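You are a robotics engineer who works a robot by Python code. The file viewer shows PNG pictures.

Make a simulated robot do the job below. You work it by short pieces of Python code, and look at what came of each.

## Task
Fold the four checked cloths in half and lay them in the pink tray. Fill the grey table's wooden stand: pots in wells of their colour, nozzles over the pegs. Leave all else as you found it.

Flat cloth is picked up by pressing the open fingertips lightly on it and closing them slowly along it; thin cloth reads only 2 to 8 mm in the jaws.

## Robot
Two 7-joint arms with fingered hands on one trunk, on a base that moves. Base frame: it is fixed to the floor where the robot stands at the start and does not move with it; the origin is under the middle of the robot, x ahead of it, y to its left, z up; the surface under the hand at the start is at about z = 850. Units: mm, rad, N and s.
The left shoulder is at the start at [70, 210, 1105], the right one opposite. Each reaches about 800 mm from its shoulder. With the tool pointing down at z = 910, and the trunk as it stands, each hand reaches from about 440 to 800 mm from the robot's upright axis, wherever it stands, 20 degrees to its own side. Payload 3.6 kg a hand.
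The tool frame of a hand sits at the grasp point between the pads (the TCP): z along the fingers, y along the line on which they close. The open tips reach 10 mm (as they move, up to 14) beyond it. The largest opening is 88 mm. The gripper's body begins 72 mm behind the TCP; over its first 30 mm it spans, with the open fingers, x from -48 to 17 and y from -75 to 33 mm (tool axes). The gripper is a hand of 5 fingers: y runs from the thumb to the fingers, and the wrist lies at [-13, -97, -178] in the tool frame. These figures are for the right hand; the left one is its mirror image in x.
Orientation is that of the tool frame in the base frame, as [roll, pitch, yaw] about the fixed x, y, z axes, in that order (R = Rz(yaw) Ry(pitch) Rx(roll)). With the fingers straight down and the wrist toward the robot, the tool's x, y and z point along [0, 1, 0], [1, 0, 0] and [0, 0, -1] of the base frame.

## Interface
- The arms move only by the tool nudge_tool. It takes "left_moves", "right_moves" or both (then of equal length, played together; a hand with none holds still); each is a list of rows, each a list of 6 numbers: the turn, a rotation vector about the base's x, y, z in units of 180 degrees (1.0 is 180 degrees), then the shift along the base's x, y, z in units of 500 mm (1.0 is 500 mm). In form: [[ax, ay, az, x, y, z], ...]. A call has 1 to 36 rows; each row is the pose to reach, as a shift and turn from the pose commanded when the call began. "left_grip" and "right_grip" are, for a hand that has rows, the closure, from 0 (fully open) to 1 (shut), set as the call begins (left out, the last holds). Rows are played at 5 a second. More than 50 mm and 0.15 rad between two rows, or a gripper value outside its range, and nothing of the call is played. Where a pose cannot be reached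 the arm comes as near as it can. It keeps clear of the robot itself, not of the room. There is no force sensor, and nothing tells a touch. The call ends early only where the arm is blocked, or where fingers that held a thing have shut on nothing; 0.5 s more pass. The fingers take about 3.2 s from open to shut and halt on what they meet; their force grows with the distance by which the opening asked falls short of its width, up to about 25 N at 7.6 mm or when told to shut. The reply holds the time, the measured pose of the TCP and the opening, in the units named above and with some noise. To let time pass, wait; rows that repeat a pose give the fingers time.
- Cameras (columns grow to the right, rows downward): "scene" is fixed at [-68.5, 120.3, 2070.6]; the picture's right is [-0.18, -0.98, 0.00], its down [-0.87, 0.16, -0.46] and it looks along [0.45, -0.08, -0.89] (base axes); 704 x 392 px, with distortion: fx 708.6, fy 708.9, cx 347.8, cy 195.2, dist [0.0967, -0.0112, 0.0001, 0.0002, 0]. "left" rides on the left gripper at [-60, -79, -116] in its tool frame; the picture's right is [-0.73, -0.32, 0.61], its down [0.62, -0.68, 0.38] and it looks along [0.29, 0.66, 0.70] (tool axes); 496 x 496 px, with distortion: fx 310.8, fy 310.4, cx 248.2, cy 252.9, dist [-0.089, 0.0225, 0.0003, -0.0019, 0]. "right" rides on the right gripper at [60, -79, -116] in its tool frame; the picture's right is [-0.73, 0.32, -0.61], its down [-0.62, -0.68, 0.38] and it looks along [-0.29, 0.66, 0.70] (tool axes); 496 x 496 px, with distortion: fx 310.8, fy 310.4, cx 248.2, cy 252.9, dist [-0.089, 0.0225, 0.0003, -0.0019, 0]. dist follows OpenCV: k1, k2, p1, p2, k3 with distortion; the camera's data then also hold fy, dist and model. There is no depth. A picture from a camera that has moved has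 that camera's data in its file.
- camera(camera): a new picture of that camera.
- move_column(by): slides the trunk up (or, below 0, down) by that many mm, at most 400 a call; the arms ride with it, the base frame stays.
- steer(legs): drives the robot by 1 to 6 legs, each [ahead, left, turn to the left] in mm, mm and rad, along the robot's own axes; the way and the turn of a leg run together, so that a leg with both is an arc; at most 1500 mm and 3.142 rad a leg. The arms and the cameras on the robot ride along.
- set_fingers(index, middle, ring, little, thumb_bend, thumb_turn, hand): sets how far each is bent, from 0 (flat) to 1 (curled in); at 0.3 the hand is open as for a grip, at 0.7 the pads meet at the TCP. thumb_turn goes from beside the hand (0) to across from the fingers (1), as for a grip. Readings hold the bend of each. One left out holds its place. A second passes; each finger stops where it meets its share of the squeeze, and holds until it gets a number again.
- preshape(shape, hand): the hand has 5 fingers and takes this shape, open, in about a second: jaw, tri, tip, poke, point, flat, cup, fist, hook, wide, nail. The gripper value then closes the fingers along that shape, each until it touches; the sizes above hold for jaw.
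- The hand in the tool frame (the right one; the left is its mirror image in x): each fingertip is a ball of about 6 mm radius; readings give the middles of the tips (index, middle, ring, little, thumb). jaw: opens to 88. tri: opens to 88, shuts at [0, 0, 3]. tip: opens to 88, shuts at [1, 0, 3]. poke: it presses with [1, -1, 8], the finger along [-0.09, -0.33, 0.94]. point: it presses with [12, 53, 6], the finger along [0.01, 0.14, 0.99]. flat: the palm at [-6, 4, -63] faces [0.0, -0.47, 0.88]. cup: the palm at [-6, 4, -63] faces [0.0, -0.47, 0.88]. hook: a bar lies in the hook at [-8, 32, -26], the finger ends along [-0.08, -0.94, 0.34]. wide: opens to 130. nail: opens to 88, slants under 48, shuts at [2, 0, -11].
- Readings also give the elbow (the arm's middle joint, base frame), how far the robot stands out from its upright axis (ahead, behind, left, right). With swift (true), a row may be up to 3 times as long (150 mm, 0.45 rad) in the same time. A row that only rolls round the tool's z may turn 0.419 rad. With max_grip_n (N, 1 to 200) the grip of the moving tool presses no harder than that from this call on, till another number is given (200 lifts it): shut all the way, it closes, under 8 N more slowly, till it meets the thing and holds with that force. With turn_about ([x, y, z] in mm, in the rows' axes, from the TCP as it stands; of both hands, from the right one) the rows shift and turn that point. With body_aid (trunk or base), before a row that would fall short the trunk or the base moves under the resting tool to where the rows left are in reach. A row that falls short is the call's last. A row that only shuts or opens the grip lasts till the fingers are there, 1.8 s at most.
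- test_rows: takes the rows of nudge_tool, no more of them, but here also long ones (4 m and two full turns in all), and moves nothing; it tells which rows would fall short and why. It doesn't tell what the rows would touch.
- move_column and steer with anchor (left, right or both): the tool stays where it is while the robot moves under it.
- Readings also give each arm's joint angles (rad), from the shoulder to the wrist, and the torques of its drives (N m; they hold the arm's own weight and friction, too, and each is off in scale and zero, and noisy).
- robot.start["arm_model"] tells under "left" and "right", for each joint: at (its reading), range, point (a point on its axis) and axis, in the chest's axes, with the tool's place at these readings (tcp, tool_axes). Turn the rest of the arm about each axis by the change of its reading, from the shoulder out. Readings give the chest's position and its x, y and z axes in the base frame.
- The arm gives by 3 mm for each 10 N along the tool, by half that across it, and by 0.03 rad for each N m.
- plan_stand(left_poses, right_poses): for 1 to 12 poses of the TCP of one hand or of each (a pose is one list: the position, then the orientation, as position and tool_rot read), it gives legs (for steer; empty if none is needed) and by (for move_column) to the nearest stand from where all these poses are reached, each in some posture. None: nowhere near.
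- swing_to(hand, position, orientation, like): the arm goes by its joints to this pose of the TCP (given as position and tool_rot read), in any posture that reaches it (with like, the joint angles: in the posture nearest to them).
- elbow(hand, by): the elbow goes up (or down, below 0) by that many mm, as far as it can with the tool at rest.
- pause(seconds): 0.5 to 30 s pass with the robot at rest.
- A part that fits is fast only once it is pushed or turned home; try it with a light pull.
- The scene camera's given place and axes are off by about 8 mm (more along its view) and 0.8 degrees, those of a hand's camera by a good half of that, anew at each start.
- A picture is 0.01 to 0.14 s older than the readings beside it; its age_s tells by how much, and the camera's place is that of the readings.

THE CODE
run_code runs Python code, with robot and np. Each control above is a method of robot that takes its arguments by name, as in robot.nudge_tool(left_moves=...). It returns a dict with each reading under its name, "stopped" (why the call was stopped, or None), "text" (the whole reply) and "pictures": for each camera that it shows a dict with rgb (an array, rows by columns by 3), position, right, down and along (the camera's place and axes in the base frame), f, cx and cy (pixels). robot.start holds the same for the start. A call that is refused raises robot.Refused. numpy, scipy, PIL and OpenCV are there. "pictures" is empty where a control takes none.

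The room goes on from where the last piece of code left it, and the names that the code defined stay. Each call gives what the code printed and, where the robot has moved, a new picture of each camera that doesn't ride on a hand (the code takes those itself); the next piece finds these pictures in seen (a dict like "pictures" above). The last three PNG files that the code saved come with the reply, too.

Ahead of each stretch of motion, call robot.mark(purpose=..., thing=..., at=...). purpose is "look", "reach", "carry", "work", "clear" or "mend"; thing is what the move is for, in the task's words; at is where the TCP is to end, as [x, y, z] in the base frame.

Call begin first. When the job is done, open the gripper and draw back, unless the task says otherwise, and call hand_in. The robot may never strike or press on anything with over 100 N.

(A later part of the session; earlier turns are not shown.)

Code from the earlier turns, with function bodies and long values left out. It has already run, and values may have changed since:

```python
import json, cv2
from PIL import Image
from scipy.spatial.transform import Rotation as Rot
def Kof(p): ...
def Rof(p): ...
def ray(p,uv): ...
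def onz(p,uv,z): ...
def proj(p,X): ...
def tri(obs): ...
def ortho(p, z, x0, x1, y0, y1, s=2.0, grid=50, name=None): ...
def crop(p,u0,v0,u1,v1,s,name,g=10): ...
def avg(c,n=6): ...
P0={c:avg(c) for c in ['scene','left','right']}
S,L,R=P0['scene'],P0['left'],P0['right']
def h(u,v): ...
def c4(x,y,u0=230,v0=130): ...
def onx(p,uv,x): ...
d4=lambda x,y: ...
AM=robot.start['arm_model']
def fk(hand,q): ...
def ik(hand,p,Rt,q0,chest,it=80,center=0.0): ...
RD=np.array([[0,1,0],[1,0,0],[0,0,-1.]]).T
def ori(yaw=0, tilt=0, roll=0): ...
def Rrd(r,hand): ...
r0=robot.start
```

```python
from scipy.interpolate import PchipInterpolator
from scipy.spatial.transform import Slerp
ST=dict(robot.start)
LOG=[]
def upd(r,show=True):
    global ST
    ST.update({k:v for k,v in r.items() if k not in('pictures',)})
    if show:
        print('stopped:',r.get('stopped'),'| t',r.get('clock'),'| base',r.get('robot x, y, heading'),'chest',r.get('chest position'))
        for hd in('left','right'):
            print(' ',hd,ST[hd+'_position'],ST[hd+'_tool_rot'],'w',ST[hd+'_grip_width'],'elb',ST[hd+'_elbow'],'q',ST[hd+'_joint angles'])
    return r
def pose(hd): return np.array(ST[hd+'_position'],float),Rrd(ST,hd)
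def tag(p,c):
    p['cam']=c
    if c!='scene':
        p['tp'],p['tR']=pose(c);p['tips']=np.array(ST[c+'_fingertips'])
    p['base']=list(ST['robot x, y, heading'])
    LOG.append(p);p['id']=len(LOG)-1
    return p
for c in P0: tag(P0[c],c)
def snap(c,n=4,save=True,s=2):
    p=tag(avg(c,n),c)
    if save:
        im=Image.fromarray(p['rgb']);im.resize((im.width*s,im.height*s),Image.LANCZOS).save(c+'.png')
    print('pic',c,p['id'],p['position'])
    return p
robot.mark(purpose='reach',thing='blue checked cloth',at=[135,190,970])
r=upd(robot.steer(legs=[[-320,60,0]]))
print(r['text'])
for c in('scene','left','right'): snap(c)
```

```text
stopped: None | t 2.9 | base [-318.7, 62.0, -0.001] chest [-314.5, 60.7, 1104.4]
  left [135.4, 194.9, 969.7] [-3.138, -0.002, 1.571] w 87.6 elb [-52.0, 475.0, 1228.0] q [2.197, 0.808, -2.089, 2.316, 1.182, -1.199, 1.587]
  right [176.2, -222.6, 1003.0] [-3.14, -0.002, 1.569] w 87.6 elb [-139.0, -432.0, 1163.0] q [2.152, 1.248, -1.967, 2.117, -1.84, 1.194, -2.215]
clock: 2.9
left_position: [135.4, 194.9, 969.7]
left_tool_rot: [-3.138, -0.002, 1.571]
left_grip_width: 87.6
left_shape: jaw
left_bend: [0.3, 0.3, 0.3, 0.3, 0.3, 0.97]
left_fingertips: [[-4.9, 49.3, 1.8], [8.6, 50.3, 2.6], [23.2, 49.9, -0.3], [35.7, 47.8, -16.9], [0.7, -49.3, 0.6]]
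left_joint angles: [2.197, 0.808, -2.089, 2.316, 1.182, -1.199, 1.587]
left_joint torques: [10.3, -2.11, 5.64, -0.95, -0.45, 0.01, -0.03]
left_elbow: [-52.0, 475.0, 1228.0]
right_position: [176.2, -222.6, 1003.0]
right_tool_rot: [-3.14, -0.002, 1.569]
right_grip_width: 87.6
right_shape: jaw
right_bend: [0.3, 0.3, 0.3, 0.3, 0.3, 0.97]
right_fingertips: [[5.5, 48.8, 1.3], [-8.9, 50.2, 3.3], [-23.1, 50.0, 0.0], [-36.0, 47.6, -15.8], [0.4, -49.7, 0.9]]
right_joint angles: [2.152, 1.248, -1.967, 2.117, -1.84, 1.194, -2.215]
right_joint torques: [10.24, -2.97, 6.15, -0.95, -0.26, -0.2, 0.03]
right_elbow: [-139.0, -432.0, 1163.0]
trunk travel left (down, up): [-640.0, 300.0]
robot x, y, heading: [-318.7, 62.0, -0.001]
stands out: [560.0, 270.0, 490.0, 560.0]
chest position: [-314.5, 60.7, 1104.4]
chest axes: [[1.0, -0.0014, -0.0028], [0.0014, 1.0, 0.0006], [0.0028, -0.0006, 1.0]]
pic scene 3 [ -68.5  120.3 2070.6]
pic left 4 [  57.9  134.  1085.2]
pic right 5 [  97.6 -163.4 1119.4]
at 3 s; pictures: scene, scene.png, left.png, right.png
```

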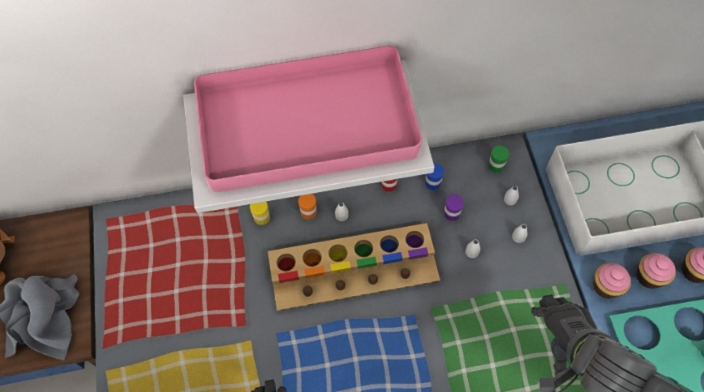

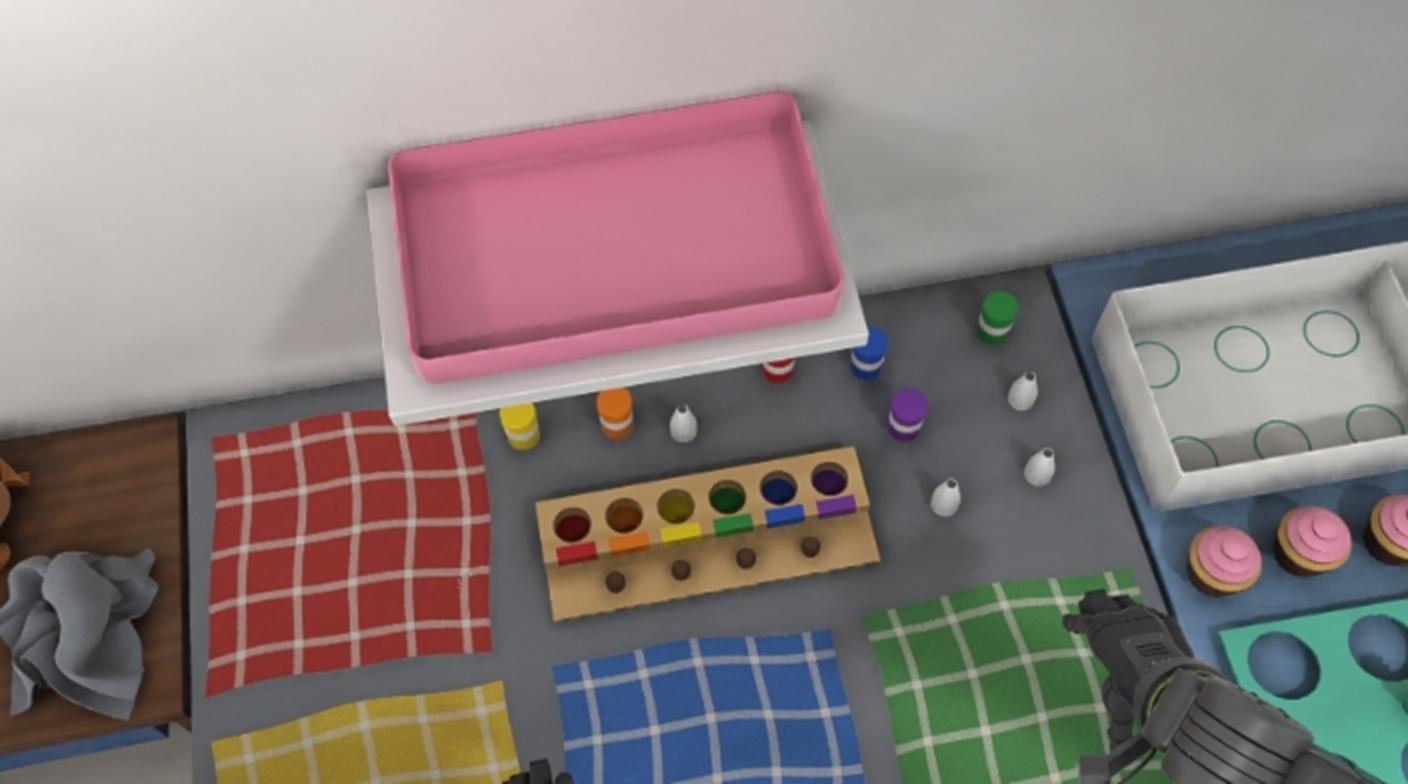

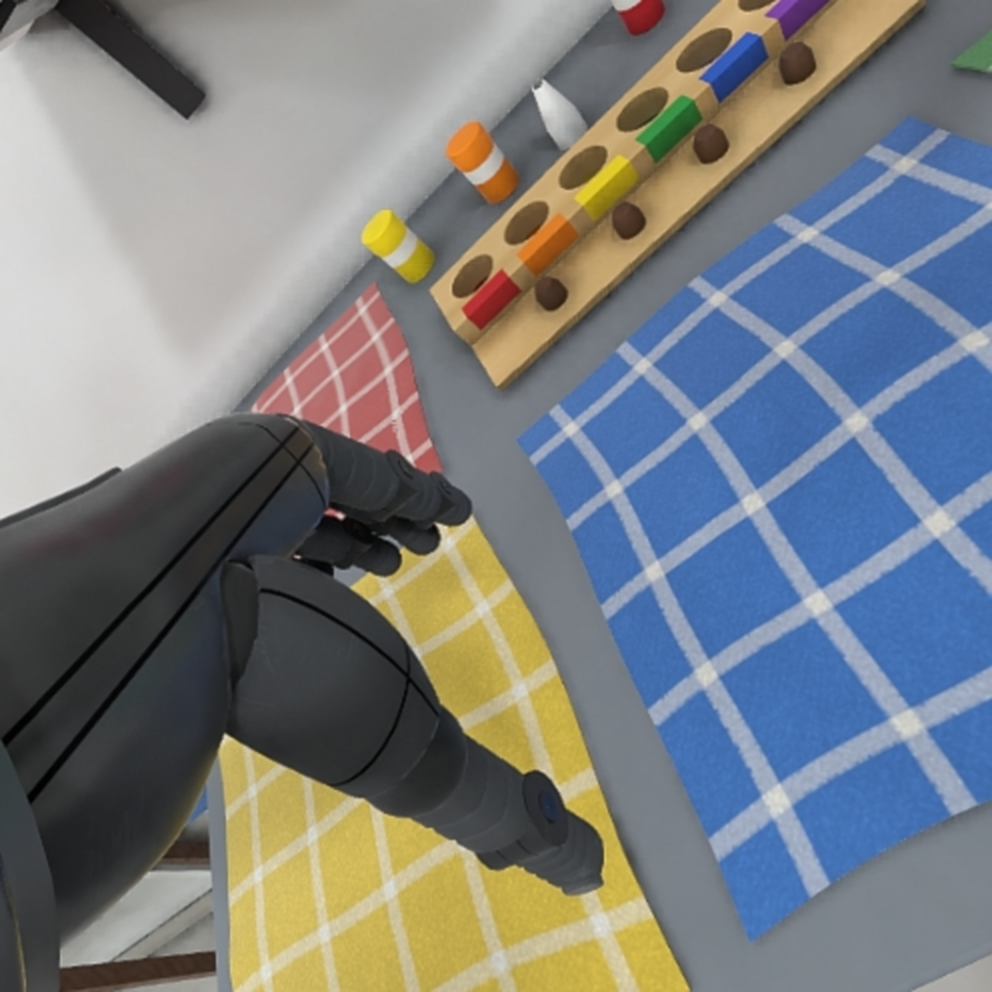

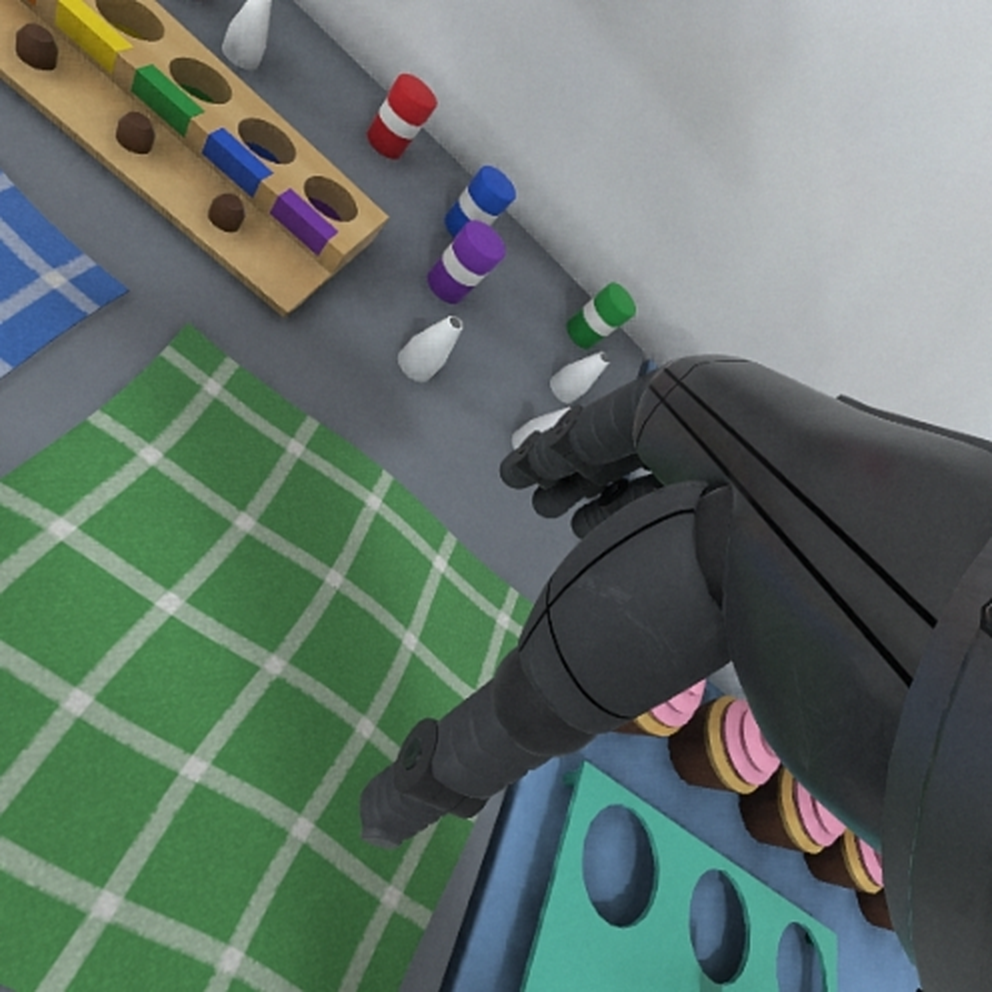

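```python
S=LOG[3]
crop(S,230,130,560,392,4,'c.png')
crop(S,90,180,310,392,5,'d.png')
crop(LOG[4],170,0,496,230,4,'e.png')
```

```text
at 3 s; pictures: c.png, d.png, e.png
```

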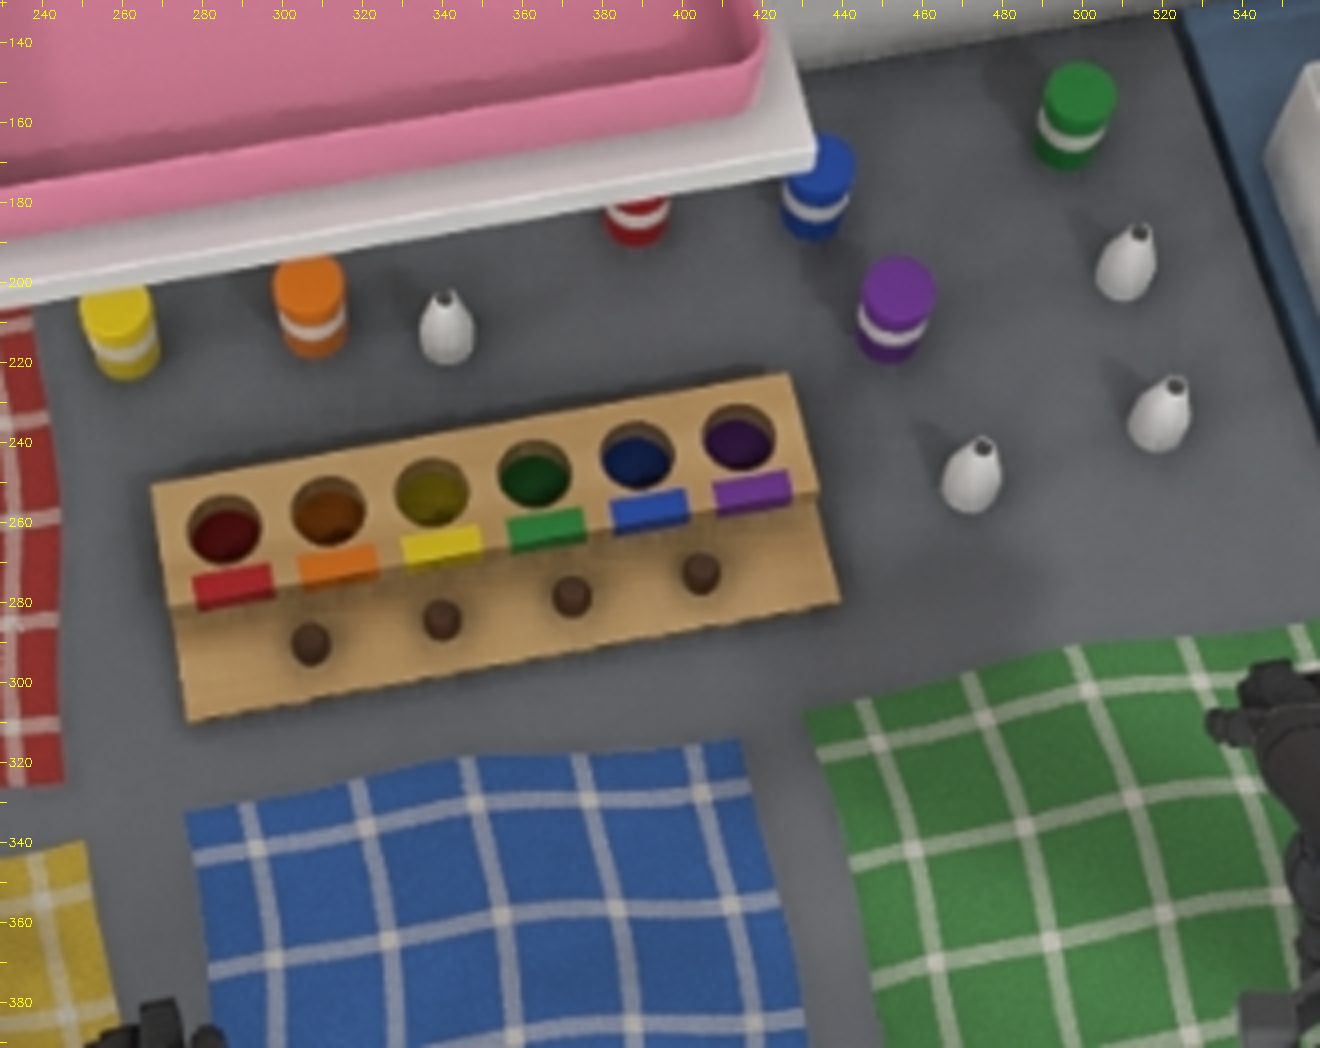

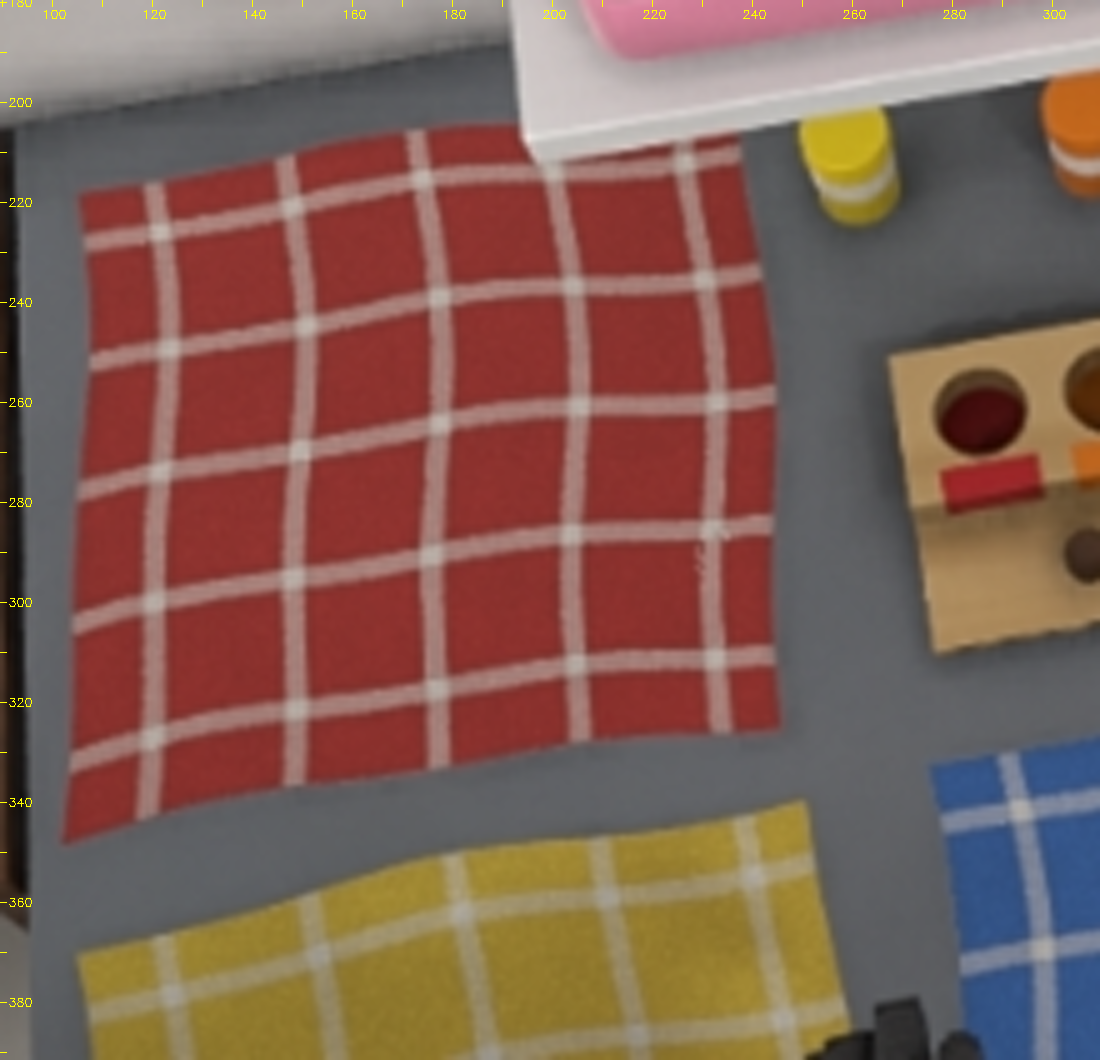

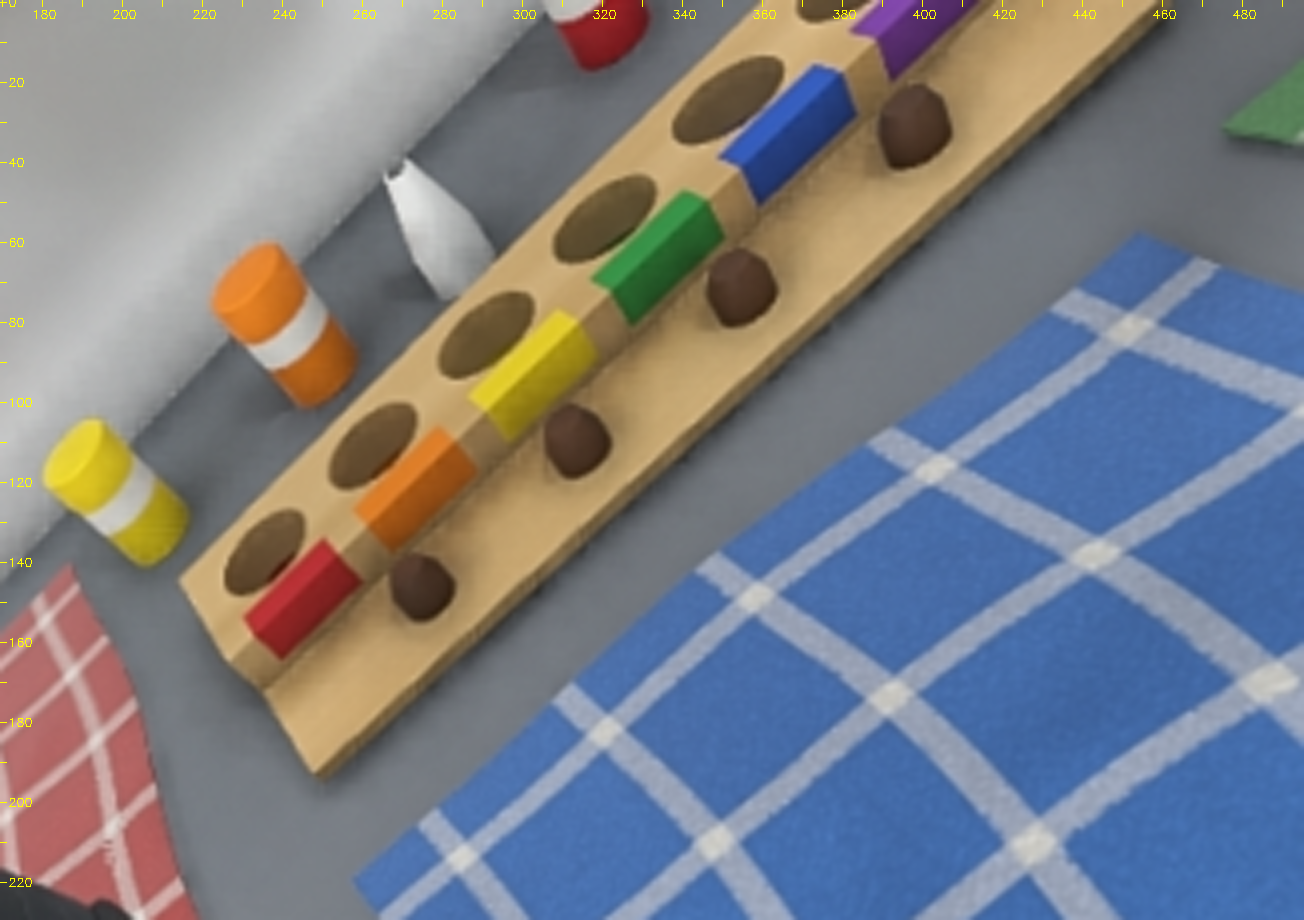

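```python
crop(LOG[5],0,0,330,260,4,'c.png')
crop(LOG[1],190,190,496,496,4,'d.png')
crop(LOG[2],0,140,300,496,3,'e.png')
```

```text
at 3 s; pictures: c.png, d.png, e.png
```

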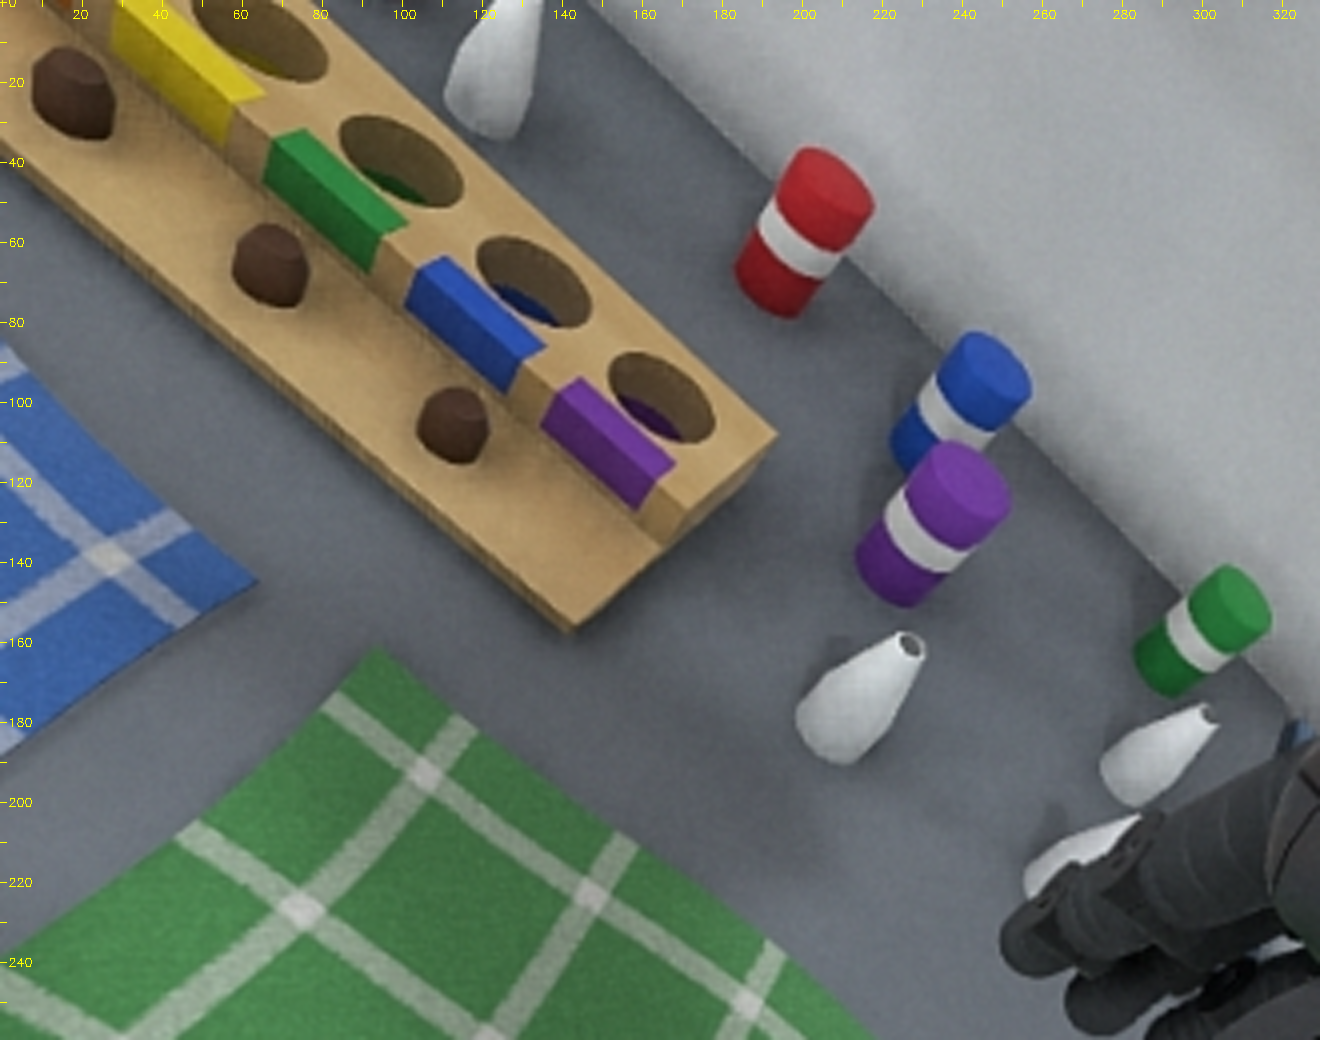

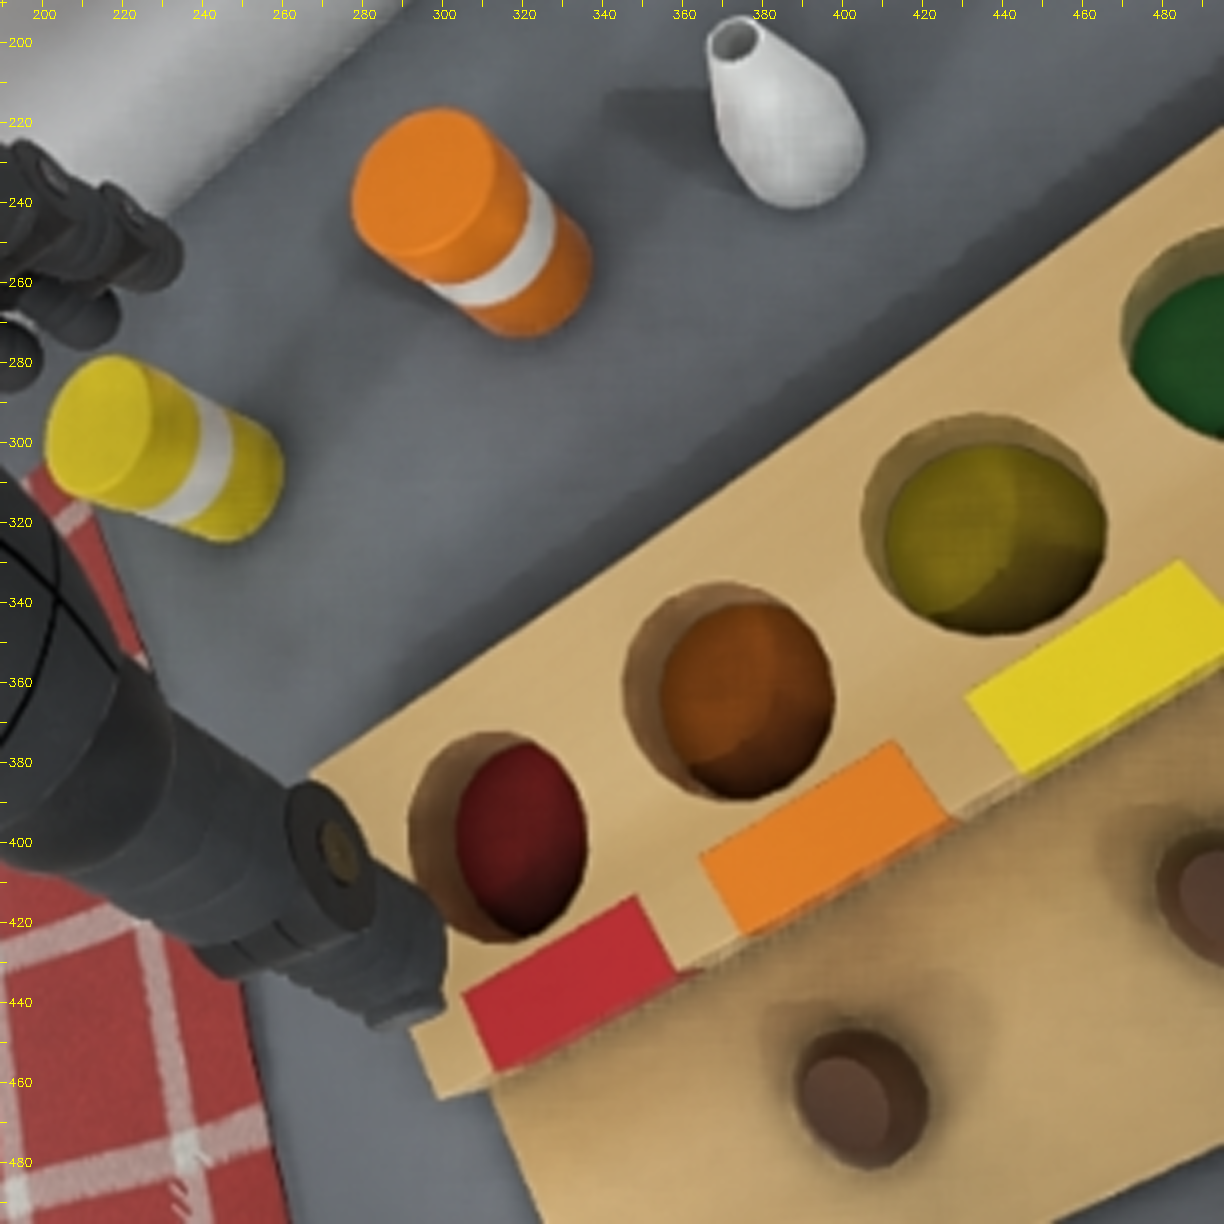

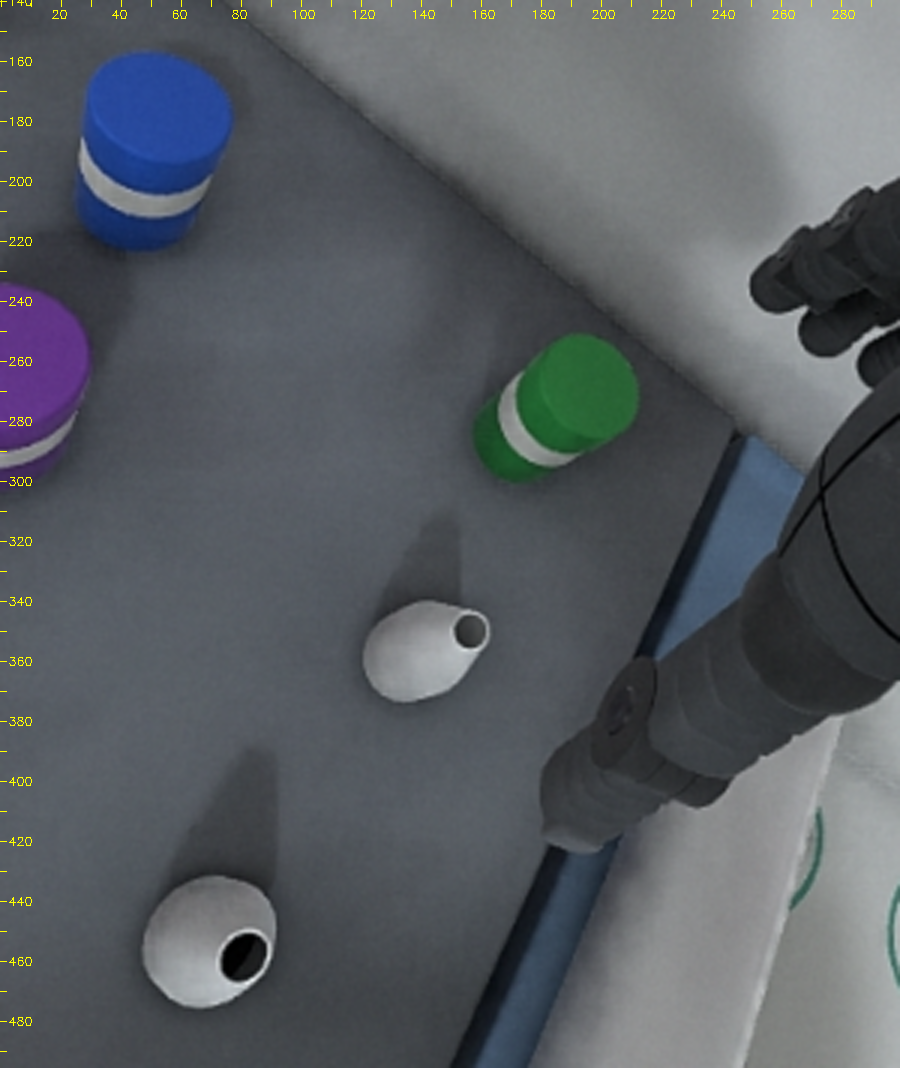

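```python
from scipy.optimize import least_squares
OBS=[]  # (pic id, name, uv, sigma)
def add(pid,u0,v0,s,d,sig=.4):
    for k,(x,y) in d.items(): OBS.append((pid,k,np.array([u0+x/s-.5,v0+y/s-.5]),sig))
add(3,230,130,4,dict(wR=(224.5,529),wO=(329,511),wY=(432,492),wG=(535,473),wB=(638,455),wP=(738,437),sFL=(151,485),sFR=(789,373),
 pO=(309,285),pG=(1080,92),pP=(899,287),pB=(821,165),pY=(116,310),n1=(444,298),n2=(984,446),n3=(1140,232),n4=(1176,386),
 cb00=(256,848),cb01=(367,827),cb02=(476,803),cb03=(589,798),cb04=(702,792),cb10=(275,959),cb11=(390,940),cb12=(503,916),cb13=(617,908),cb22=(515,1036),cb23=(634,1025),
 cg00=(879,743),cg01=(985,718),cg02=(1089,689),cg03=(1201,681),cg10=(914,849),cg11=(1026,827),cg12=(1133,797),cg13=(1246,783),cg20=(935,961),cg21=(1051,941),cg22=(1164,914),cg32=(1191,1035),
 cbFL=(185,812),cbFR=(741,739),cgFL=(805,710)))
add(3,90,180,5,dict(cr04=(685,162),cr14=(705,279),cr24=(717,402),cr34=(712,530),cr33=(571,535),cr23=(580,405),cr22=(439,424)))
add(4,170,0,4,dict(wR=(265,552),wO=(373,446),wY=(486,335),wG=(605,219),wB=(728,100),sFL=(179,580),pO=(245,277),pY=(74,454),n1=(397,168),
 cb00=(461,858),cb01=(605,731),cb02=(755,598),cb03=(936,468),cb04=(1129,329),cb12=(889,697),cb13=(1097,556),cb11=(715,843),cb22=(1035,845),cb23=(1271,682),cbFL=(353,880),cbFR=(1143,232),cgFL=(1223,129),
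 cr04=(44,617),cr14=(72,675),cr24=(95,740),cr34=(112,828)))
add(4,0,0,2,dict(cb10=(615,490)),.7)
add(5,0,0,4,dict(wG=(401,161),wB=(534,282),wP=(662,397),sFR=(778,433),pR=(837,180),pB=(998,364),pP=(971,478),pG=(1243,597),n2=(909,645),n3=(1209,714),cb04=(108,558),cbFR=(259,581),cgFL=(378,644),cg00=(425,773),cg01=(591,896),cg02=(749,1003),cg10=(303,909)))
add(5,0,0,2,dict(cg11=(245,522),cg12=(335,579),cg13=(410,641),cg03=(441,564),cg20=(62,528),cg21=(171,602),cg22=(274,665),cg32=(193,768)),.7)
add(1,190,190,4,dict(wR=(498,837),wO=(728,692),wY=(984,524),sFL=(308,774),pO=(424,182),pY=(99,424),n1=(734,40),cr34=(184,1150),cr33=(15,1195)))
add(1,0,0,2,dict(pR=(888,146),cr23=(376,862),cr22=(279,911)),.8)
add(2,0,140,3,dict(pB=(160,108),pG=(588,386),n3=(470,630),n4=(243,957)))
TIP=[(1,0,(225.5,252.8)),(1,1,(209.5,267.8)),(1,2,(190.2,277.8)),(2,0,(259.5,234.2)),(2,1,(275.5,248.8))]
CAL={c:np.zeros(6) for c in('scene','left','right')}
def cal(p,C=None,e=None):
    x=(C or CAL)[p['cam']];R=Rof(p);q=dict(p)
    R2=R@Rot.from_rotvec(x[3:]).as_matrix();pos=p['position']+R@x[:3]
    if e is not None: R2=Rot.from_rotvec(e[3:]).as_matrix()@R2;pos=pos+e[:3]
    q['position']=pos;q['right'],q['down'],q['along']=R2.T;return q
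def fproj(p,X):
    R=np.stack([p['right'],p['down'],p['along']],1);c=(np.atleast_2d(X)-p['position'])@R
    a=c[:,0]/c[:,2];b=c[:,1]/c[:,2];r2=a*a+b*b;k1,k2,p1,p2,k3=p['dist'];f=1+k1*r2+k2*r2*r2
    return np.stack([(a*f+2*p1*a*b+p2*(r2+2*a*a))*p['f']+p['cx'],(b*f+p1*(r2+2*b*b)+2*p2*a*b)*p['fy']+p['cy']],1)
PT={}
def bundle(verbose=True):
    global CAL,PT,ZL,EP
    names=sorted({o[1] for o in OBS if sum(q[1]==o[1] for q in OBS)>1});ix={n:i for i,n in enumerate(names)}
    obs=[o for o in OBS if o[1] in ix]
    pids=sorted({o[0] for o in obs});hp=[i for i in pids if LOG[i]['cam']!='scene']
    X0=np.array([PT[n] if n in PT else tri([(cal(LOG[o[0]]),o[2]) for o in obs if o[1]==n])[0] for n in names])
    groups={'c':[ix[n] for n in names if n[0]=='c'],'w':[ix[n] for n in names if n[0]=='w' or n in('sFL','sFR')],'p':[ix[n] for n in names if n[0]=='p'],'n':[ix[n] for n in names if n[0]=='n']}
    by={i:([ix[o[1]] for o in obs if o[0]==i],np.array([o[2] for o in obs if o[0]==i]),np.array([o[3] for o in obs if o[0]==i])) for i in pids}
    def un(v):
        C={c:v[6*i:6*i+6]*[1,1,1,.001,.001,.001] for i,c in enumerate(('scene','left','right'))}
        E={p:v[18+6*i:24+6*i]*[1,1,1,.001,.001,.001] for i,p in enumerate(hp)}
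        return C,E,v[18+6*len(hp):].reshape(-1,3)
    def f(v):
        C,E,X=un(v);r=[]
        for i in pids:
            k,uv,sg=by[i];r.append(((fproj(cal(LOG[i],C,E.get(i)),X[k])-uv)/sg[:,None]).ravel())
        for i,k,uv in TIP:
            p=LOG[i];r.append((fproj(cal(p,C),p['tp']+p['tR']@p['tips'][k])[0]-uv)/1.5)
        r.append(v[:6]/[8,8,12,14,14,14]);r.append(v[6:18]/np.tile([4,4,5,8,8,8],2))
        r.append(v[18:18+6*len(hp)]/np.tile([.6,.6,.6,1.5,1.5,1.5],len(hp)))
        for g,k in groups.items():
            if k: r.append((X[k,2]-X[k,2].mean())/(.8 if g=='c' else .3))
        return np.concatenate(r)
    v0=np.r_[np.concatenate([CAL[c]*[1,1,1,1e3,1e3,1e3] for c in('scene','left','right')]),np.zeros(6*len(hp)),X0.ravel()]
    s=least_squares(f,v0,loss='soft_l1',f_scale=2,max_nfev=30)
    CAL,EP,X=un(s.x);PT={n:X[ix[n]] for n in names}
    ZL={g:X[k,2].mean() for g,k in groups.items() if k}
    cov=np.linalg.inv(s.jac.T@s.jac);sd=np.sqrt(np.diag(cov))
    if verbose:
        print('rms',np.sqrt(np.mean(s.fun**2)),ZL)
        for i,c in enumerate(CAL):print(c,CAL[c]*[1,1,1,1e3,1e3,1e3],'sd',sd[6*i:6*i+6])
        for o in obs:
            e=fproj(cal(LOG[o[0]],CAL,EP.get(o[0])),PT[o[1]])[0]-o[2]
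            if np.linalg.norm(e)>3*o[3]:print('  big',o[0],o[1],e)
        for i,k,uv in TIP:
            p=LOG[i];print('  tip',i,k,fproj(cal(p),p['tp']+p['tR']@p['tips'][k])[0]-uv)
        sdx=sd[18+6*len(hp):].reshape(-1,3)
        for n in names:
            if n[0]!='c' or n in('cb22','cg22','cr22'):print(n,PT[n],sdx[ix[n]])
bundle()
zc=ZL['c']
a=ortho(cal(LOG[3]),zc,0,660,-400,540,1.5,name='o.png')
ortho(cal(LOG[4]),zc,0,400,-150,540,2,name='c.png')
ortho(cal(LOG[5]),zc,0,400,-450,50,2,name='d.png')
```

```text
rms 1.0182051339224705 {'c': np.float64(849.5812466768583), 'w': np.float64(874.0105766162861), 'p': np.float64(899.6133274030609), 'n': np.float64(894.4044382335924)}
scene [ 0.11 -2.64 -6.31 -4.18 -8.31 12.59] sd [5.51 6.09 2.34 4.61 4.14 2.24]
left [ 1.08 -5.53 -3.13  7.96 13.25  1.6 ] sd [0.73 0.73 1.84 2.67 2.67 2.21]
right [ 2.31  1.19 -3.15 -8.1  -1.41  1.54] sd [0.85 0.85 1.85 3.24 3.08 2.48]
  big 3 cr22 [-0.78  1.07]
  big 1 cr22 [11.93 -2.92]
  tip 1 0 [-0.58 -0.1 ]
  tip 1 1 [ 0.11 -1.85]
  tip 1 2 [-0.08  1.43]
  tip 2 0 [0.72 0.16]
  tip 2 1 [0.1  0.42]
cb22 [191.18  69.49 846.88] [1.58 0.94 2.24]
cg22 [ 189.67 -214.69  849.72] [1.47 1.   1.82]
cr22 [472.49 356.56 852.22] [2.48 1.82 2.54]
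n1 [517.94  39.23 894.45] [1.85 0.78 1.65]
n2 [ 397.2  -185.91  894.35] [1.76 0.82 1.66]
n3 [ 489.5  -286.54  894.42] [1.75 0.9  1.66]
n4 [ 410.25 -279.43  894.41] [1.65 0.89 1.66]
pB [ 551.09 -148.61  899.7 ] [1.85 0.8  1.6 ]
pG [ 565.29 -279.13  899.57] [1.91 0.96 1.61]
pO [534.71 100.28 899.67] [1.86 0.83 1.6 ]
pP [ 480.45 -168.14  899.58] [1.85 0.82 1.6 ]
pR [564.09 -63.52 899.61] [2.03 0.89 1.59]
pY [540.53 190.11 899.56] [1.94 1.01 1.59]
sFL [459.27 187.34 874.01] [1.73 0.94 1.58]
sFR [ 459.01 -112.81  874.06] [1.79 0.8  1.58]
wB [431.21 -34.88 874.  ] [1.72 0.76 1.58]
wG [431.24  13.15 873.99] [1.73 0.78 1.58]
wO [430.95 109.26 874.  ] [1.63 0.8  1.57]
wP [431.51 -82.68 873.97] [1.74 0.78 1.58]
wR [430.99 157.08 874.02] [1.66 0.87 1.57]
wY [430.94  61.29 874.03] [1.61 0.76 1.57]
at 3 s; pictures: o.png, c.png, d.png
```

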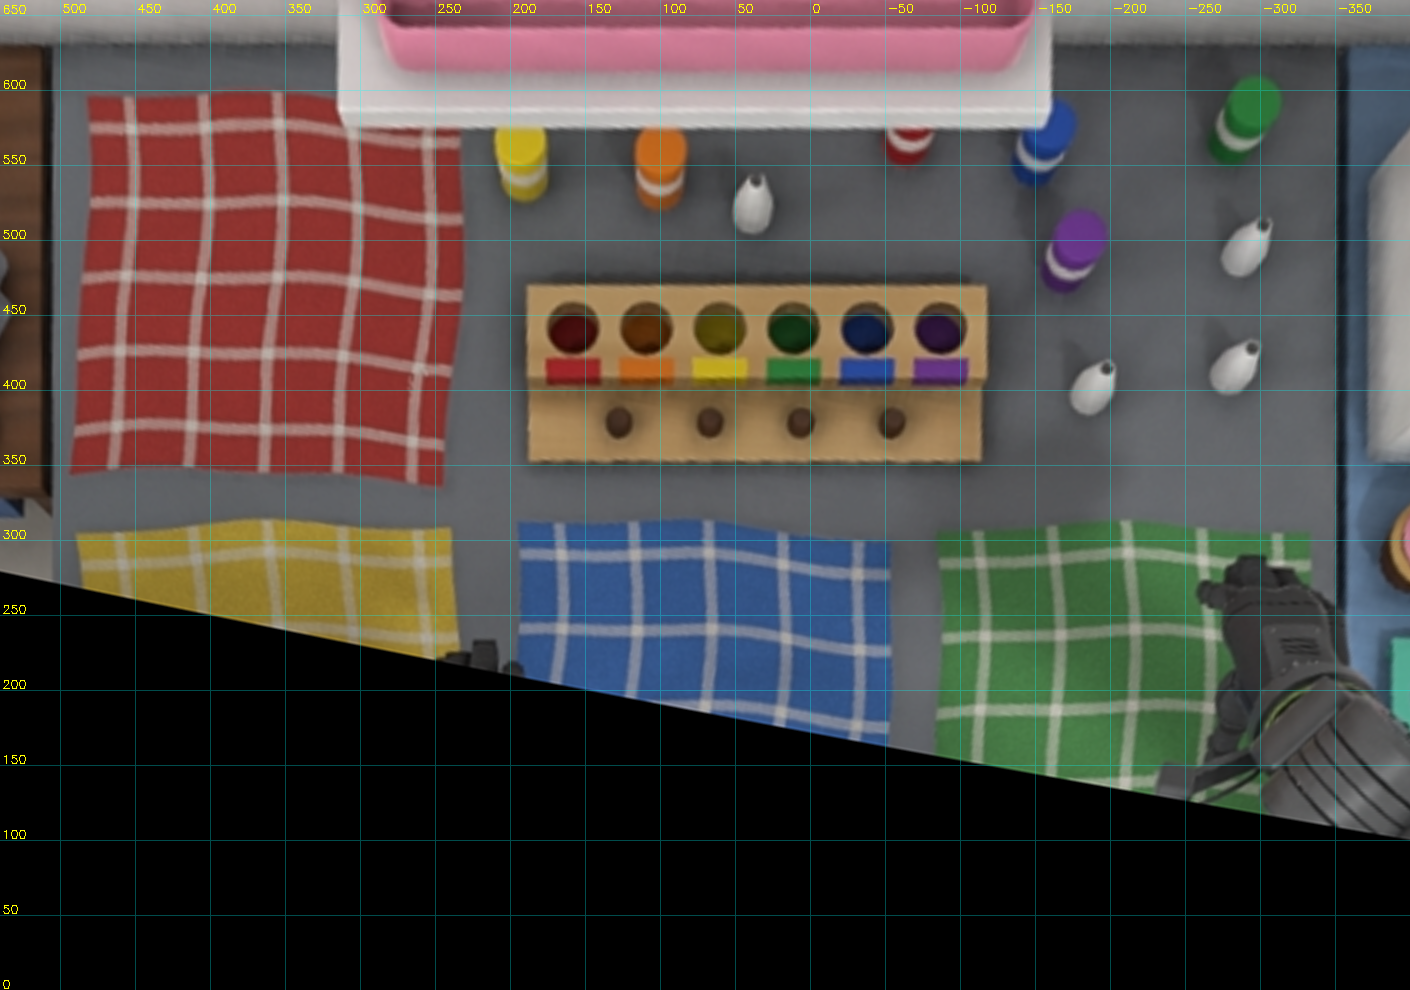

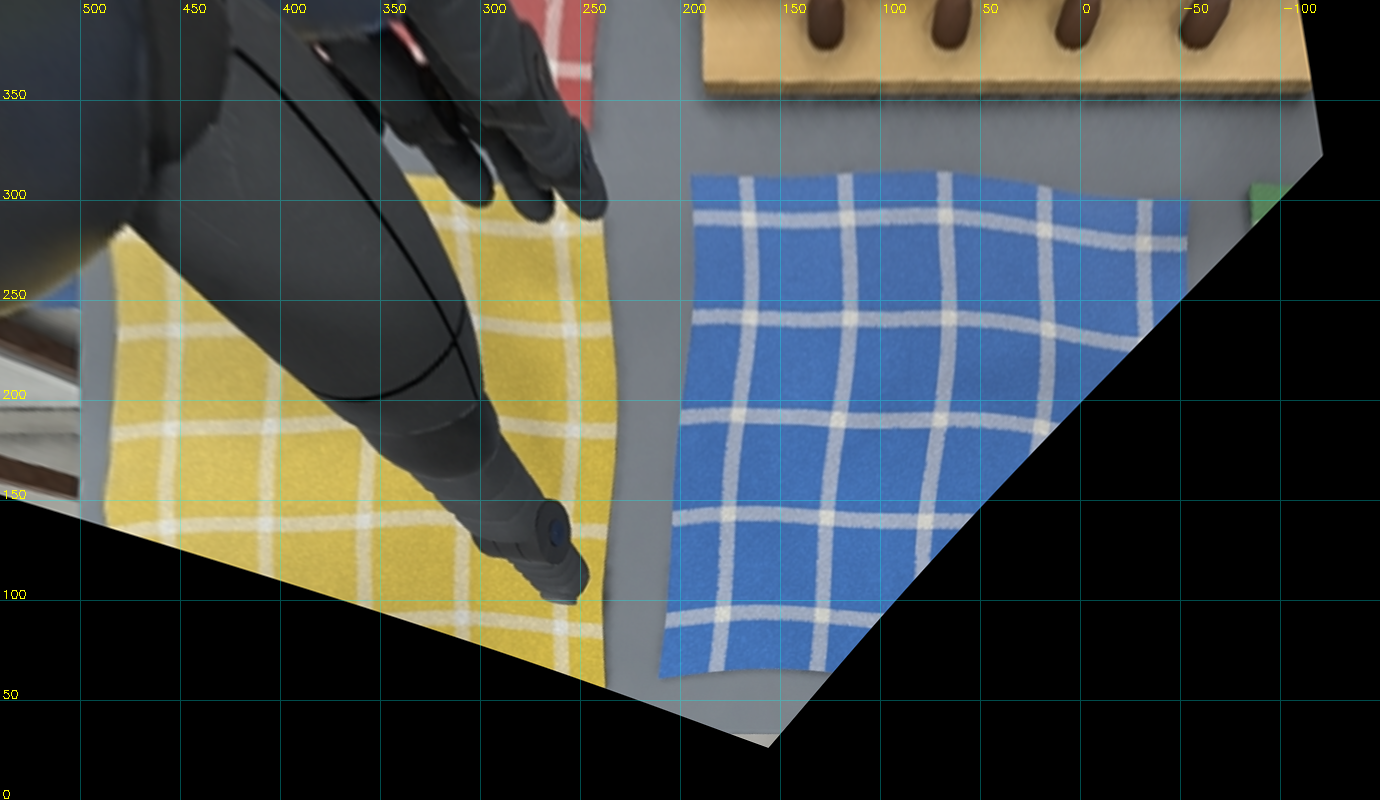

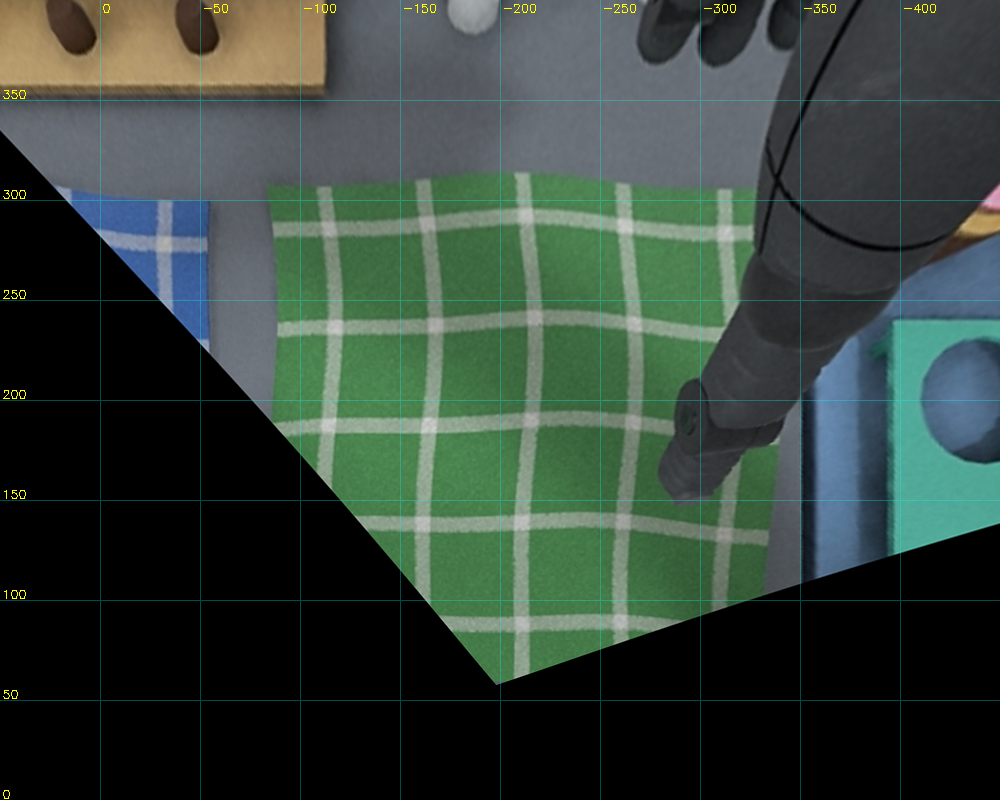

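```python
OBS[:]=[o for o in OBS if not(o[0]==1 and o[1]=='cr22')]
bundle(False);print(ZL)
Sc=cal(LOG[3])
a=onx(Sc,d4(93,299),630);b=onx(Sc,d4(978,162),630);print('shelf back',a,b);z=(a[2]+b[2])/2
print(' front',onz(Sc,d4(140,752),z),onz(Sc,d4(1096,590),z))
ortho(Sc,z+50,380,680,-130,320,3,name='o.png',grid=25)
CMD={}
def path(p0,R0,wps,n):
    # wps: list of (pos,R); chord-length pchip with eased timing
    Ps=np.array([p0]+[w[0] for w in wps],float);Rs=Rot.from_matrix([R0]+[w[1] for w in wps])
    return Ps,Rs
def plan(W,step=40,rstep=.12,ease=True,n=None,start=None):
    # W: {hand:[(pos,R),...]} the same number of waypoints for each hand
    D={}
    for hd,w in W.items():
        p0,R0=(start or {}).get(hd) or pose(hd)
        D[hd]=path(p0,R0,w,0)
    m=len(next(iter(W.values())))
    seg=np.zeros(m)
    for Ps,Rs in D.values():
        seg=np.maximum(seg,np.maximum(np.linalg.norm(np.diff(Ps,axis=0),axis=1)/step,(Rs[1:]*Rs[:-1].inv()).magnitude()/rstep))
    seg=np.maximum(seg,.05);s=np.r_[0,np.cumsum(seg)]
    N=n or int(np.ceil(s[-1]+(2 if ease else 0)))
    v=np.ones(N)
    if ease and N>=4: v[0]=.5;v[-1]=.3;v[-2]=.7
    t=np.cumsum(v)/v.sum()*s[-1];t[-1]=s[-1]
    out={}
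    for hd,(Ps,Rs) in D.items():
        pp=PchipInterpolator(s,Ps)(t) if m>1 else Ps[0]+np.outer(t/s[-1],Ps[1]-Ps[0])
        RR=Slerp(s,Rs)(np.clip(t,0,s[-1]))
        out[hd]=(pp,RR,Ps[0],Rs[0])
    return out
def rows(pl):
    return {hd+'_moves':np.c_[(RR*R0.inv()).as_rotvec()/np.pi,(pp-p0)/500].tolist() for hd,(pp,RR,p0,R0) in pl.items()}
def go(W,grip=None,test=False,show=True,usecmd=False,extra={},**k):
    pl=plan(W,start=CMD if usecmd else None,**k);a=rows(pl)
    if test:
        print(len(next(iter(a.values()))),'rows:',robot.test_rows(**a)['text']);return
    for hd,g in (grip or {}).items(): a[hd+'_grip']=g
    r=upd(robot.nudge_tool(**a,**extra),show)
    for hd,(pp,RR,_,_) in pl.items(): CMD[hd]=(pp[-1],RR[-1].as_matrix())
    return r
def pair(c,half=88,yaw=0,tilt=0):
    c=np.array(c,float);e=np.array([-np.sin(np.radians(yaw)),np.cos(np.radians(yaw)),0])
    return {'left':(c+half*e,ori(yaw,tilt)),'right':(c-half*e,ori(yaw,tilt))}
def both(*ps): return {hd:[p[hd] for p in ps] for hd in('left','right')}
go(both(pair([183.5,75,900],88,-3.5),pair([183.5,75,862],88,-3.5)),test=True)
```

```text
{'c': np.float64(850.1603561965081), 'w': np.float64(874.4791349282268), 'p': np.float64(900.0828689968253), 'n': np.float64(894.7691258451597)}
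shelf back [ 630.    266.86 1149.91] [ 630.    -92.28 1147.77]
 front [ 426.6   266.7  1148.84] [ 425.72  -91.68 1148.84]
9 rows: every row is in reach
left fingertips at the last pose, as now bent (base frame): [[236.0, 155.0, 861.0], [238.0, 169.0, 860.0], [239.0, 183.0, 863.0], [238.0, 196.0, 879.0], [138.0, 166.0, 862.0]]
right fingertips at the last pose, as now bent (base frame): [[226.0, -10.0, 861.0], [226.0, -24.0, 860.0], [225.0, -38.0, 863.0], [222.0, -51.0, 879.0], [127.0, -9.0, 862.0]]
at 3 s; pictures: scene, o.png
```

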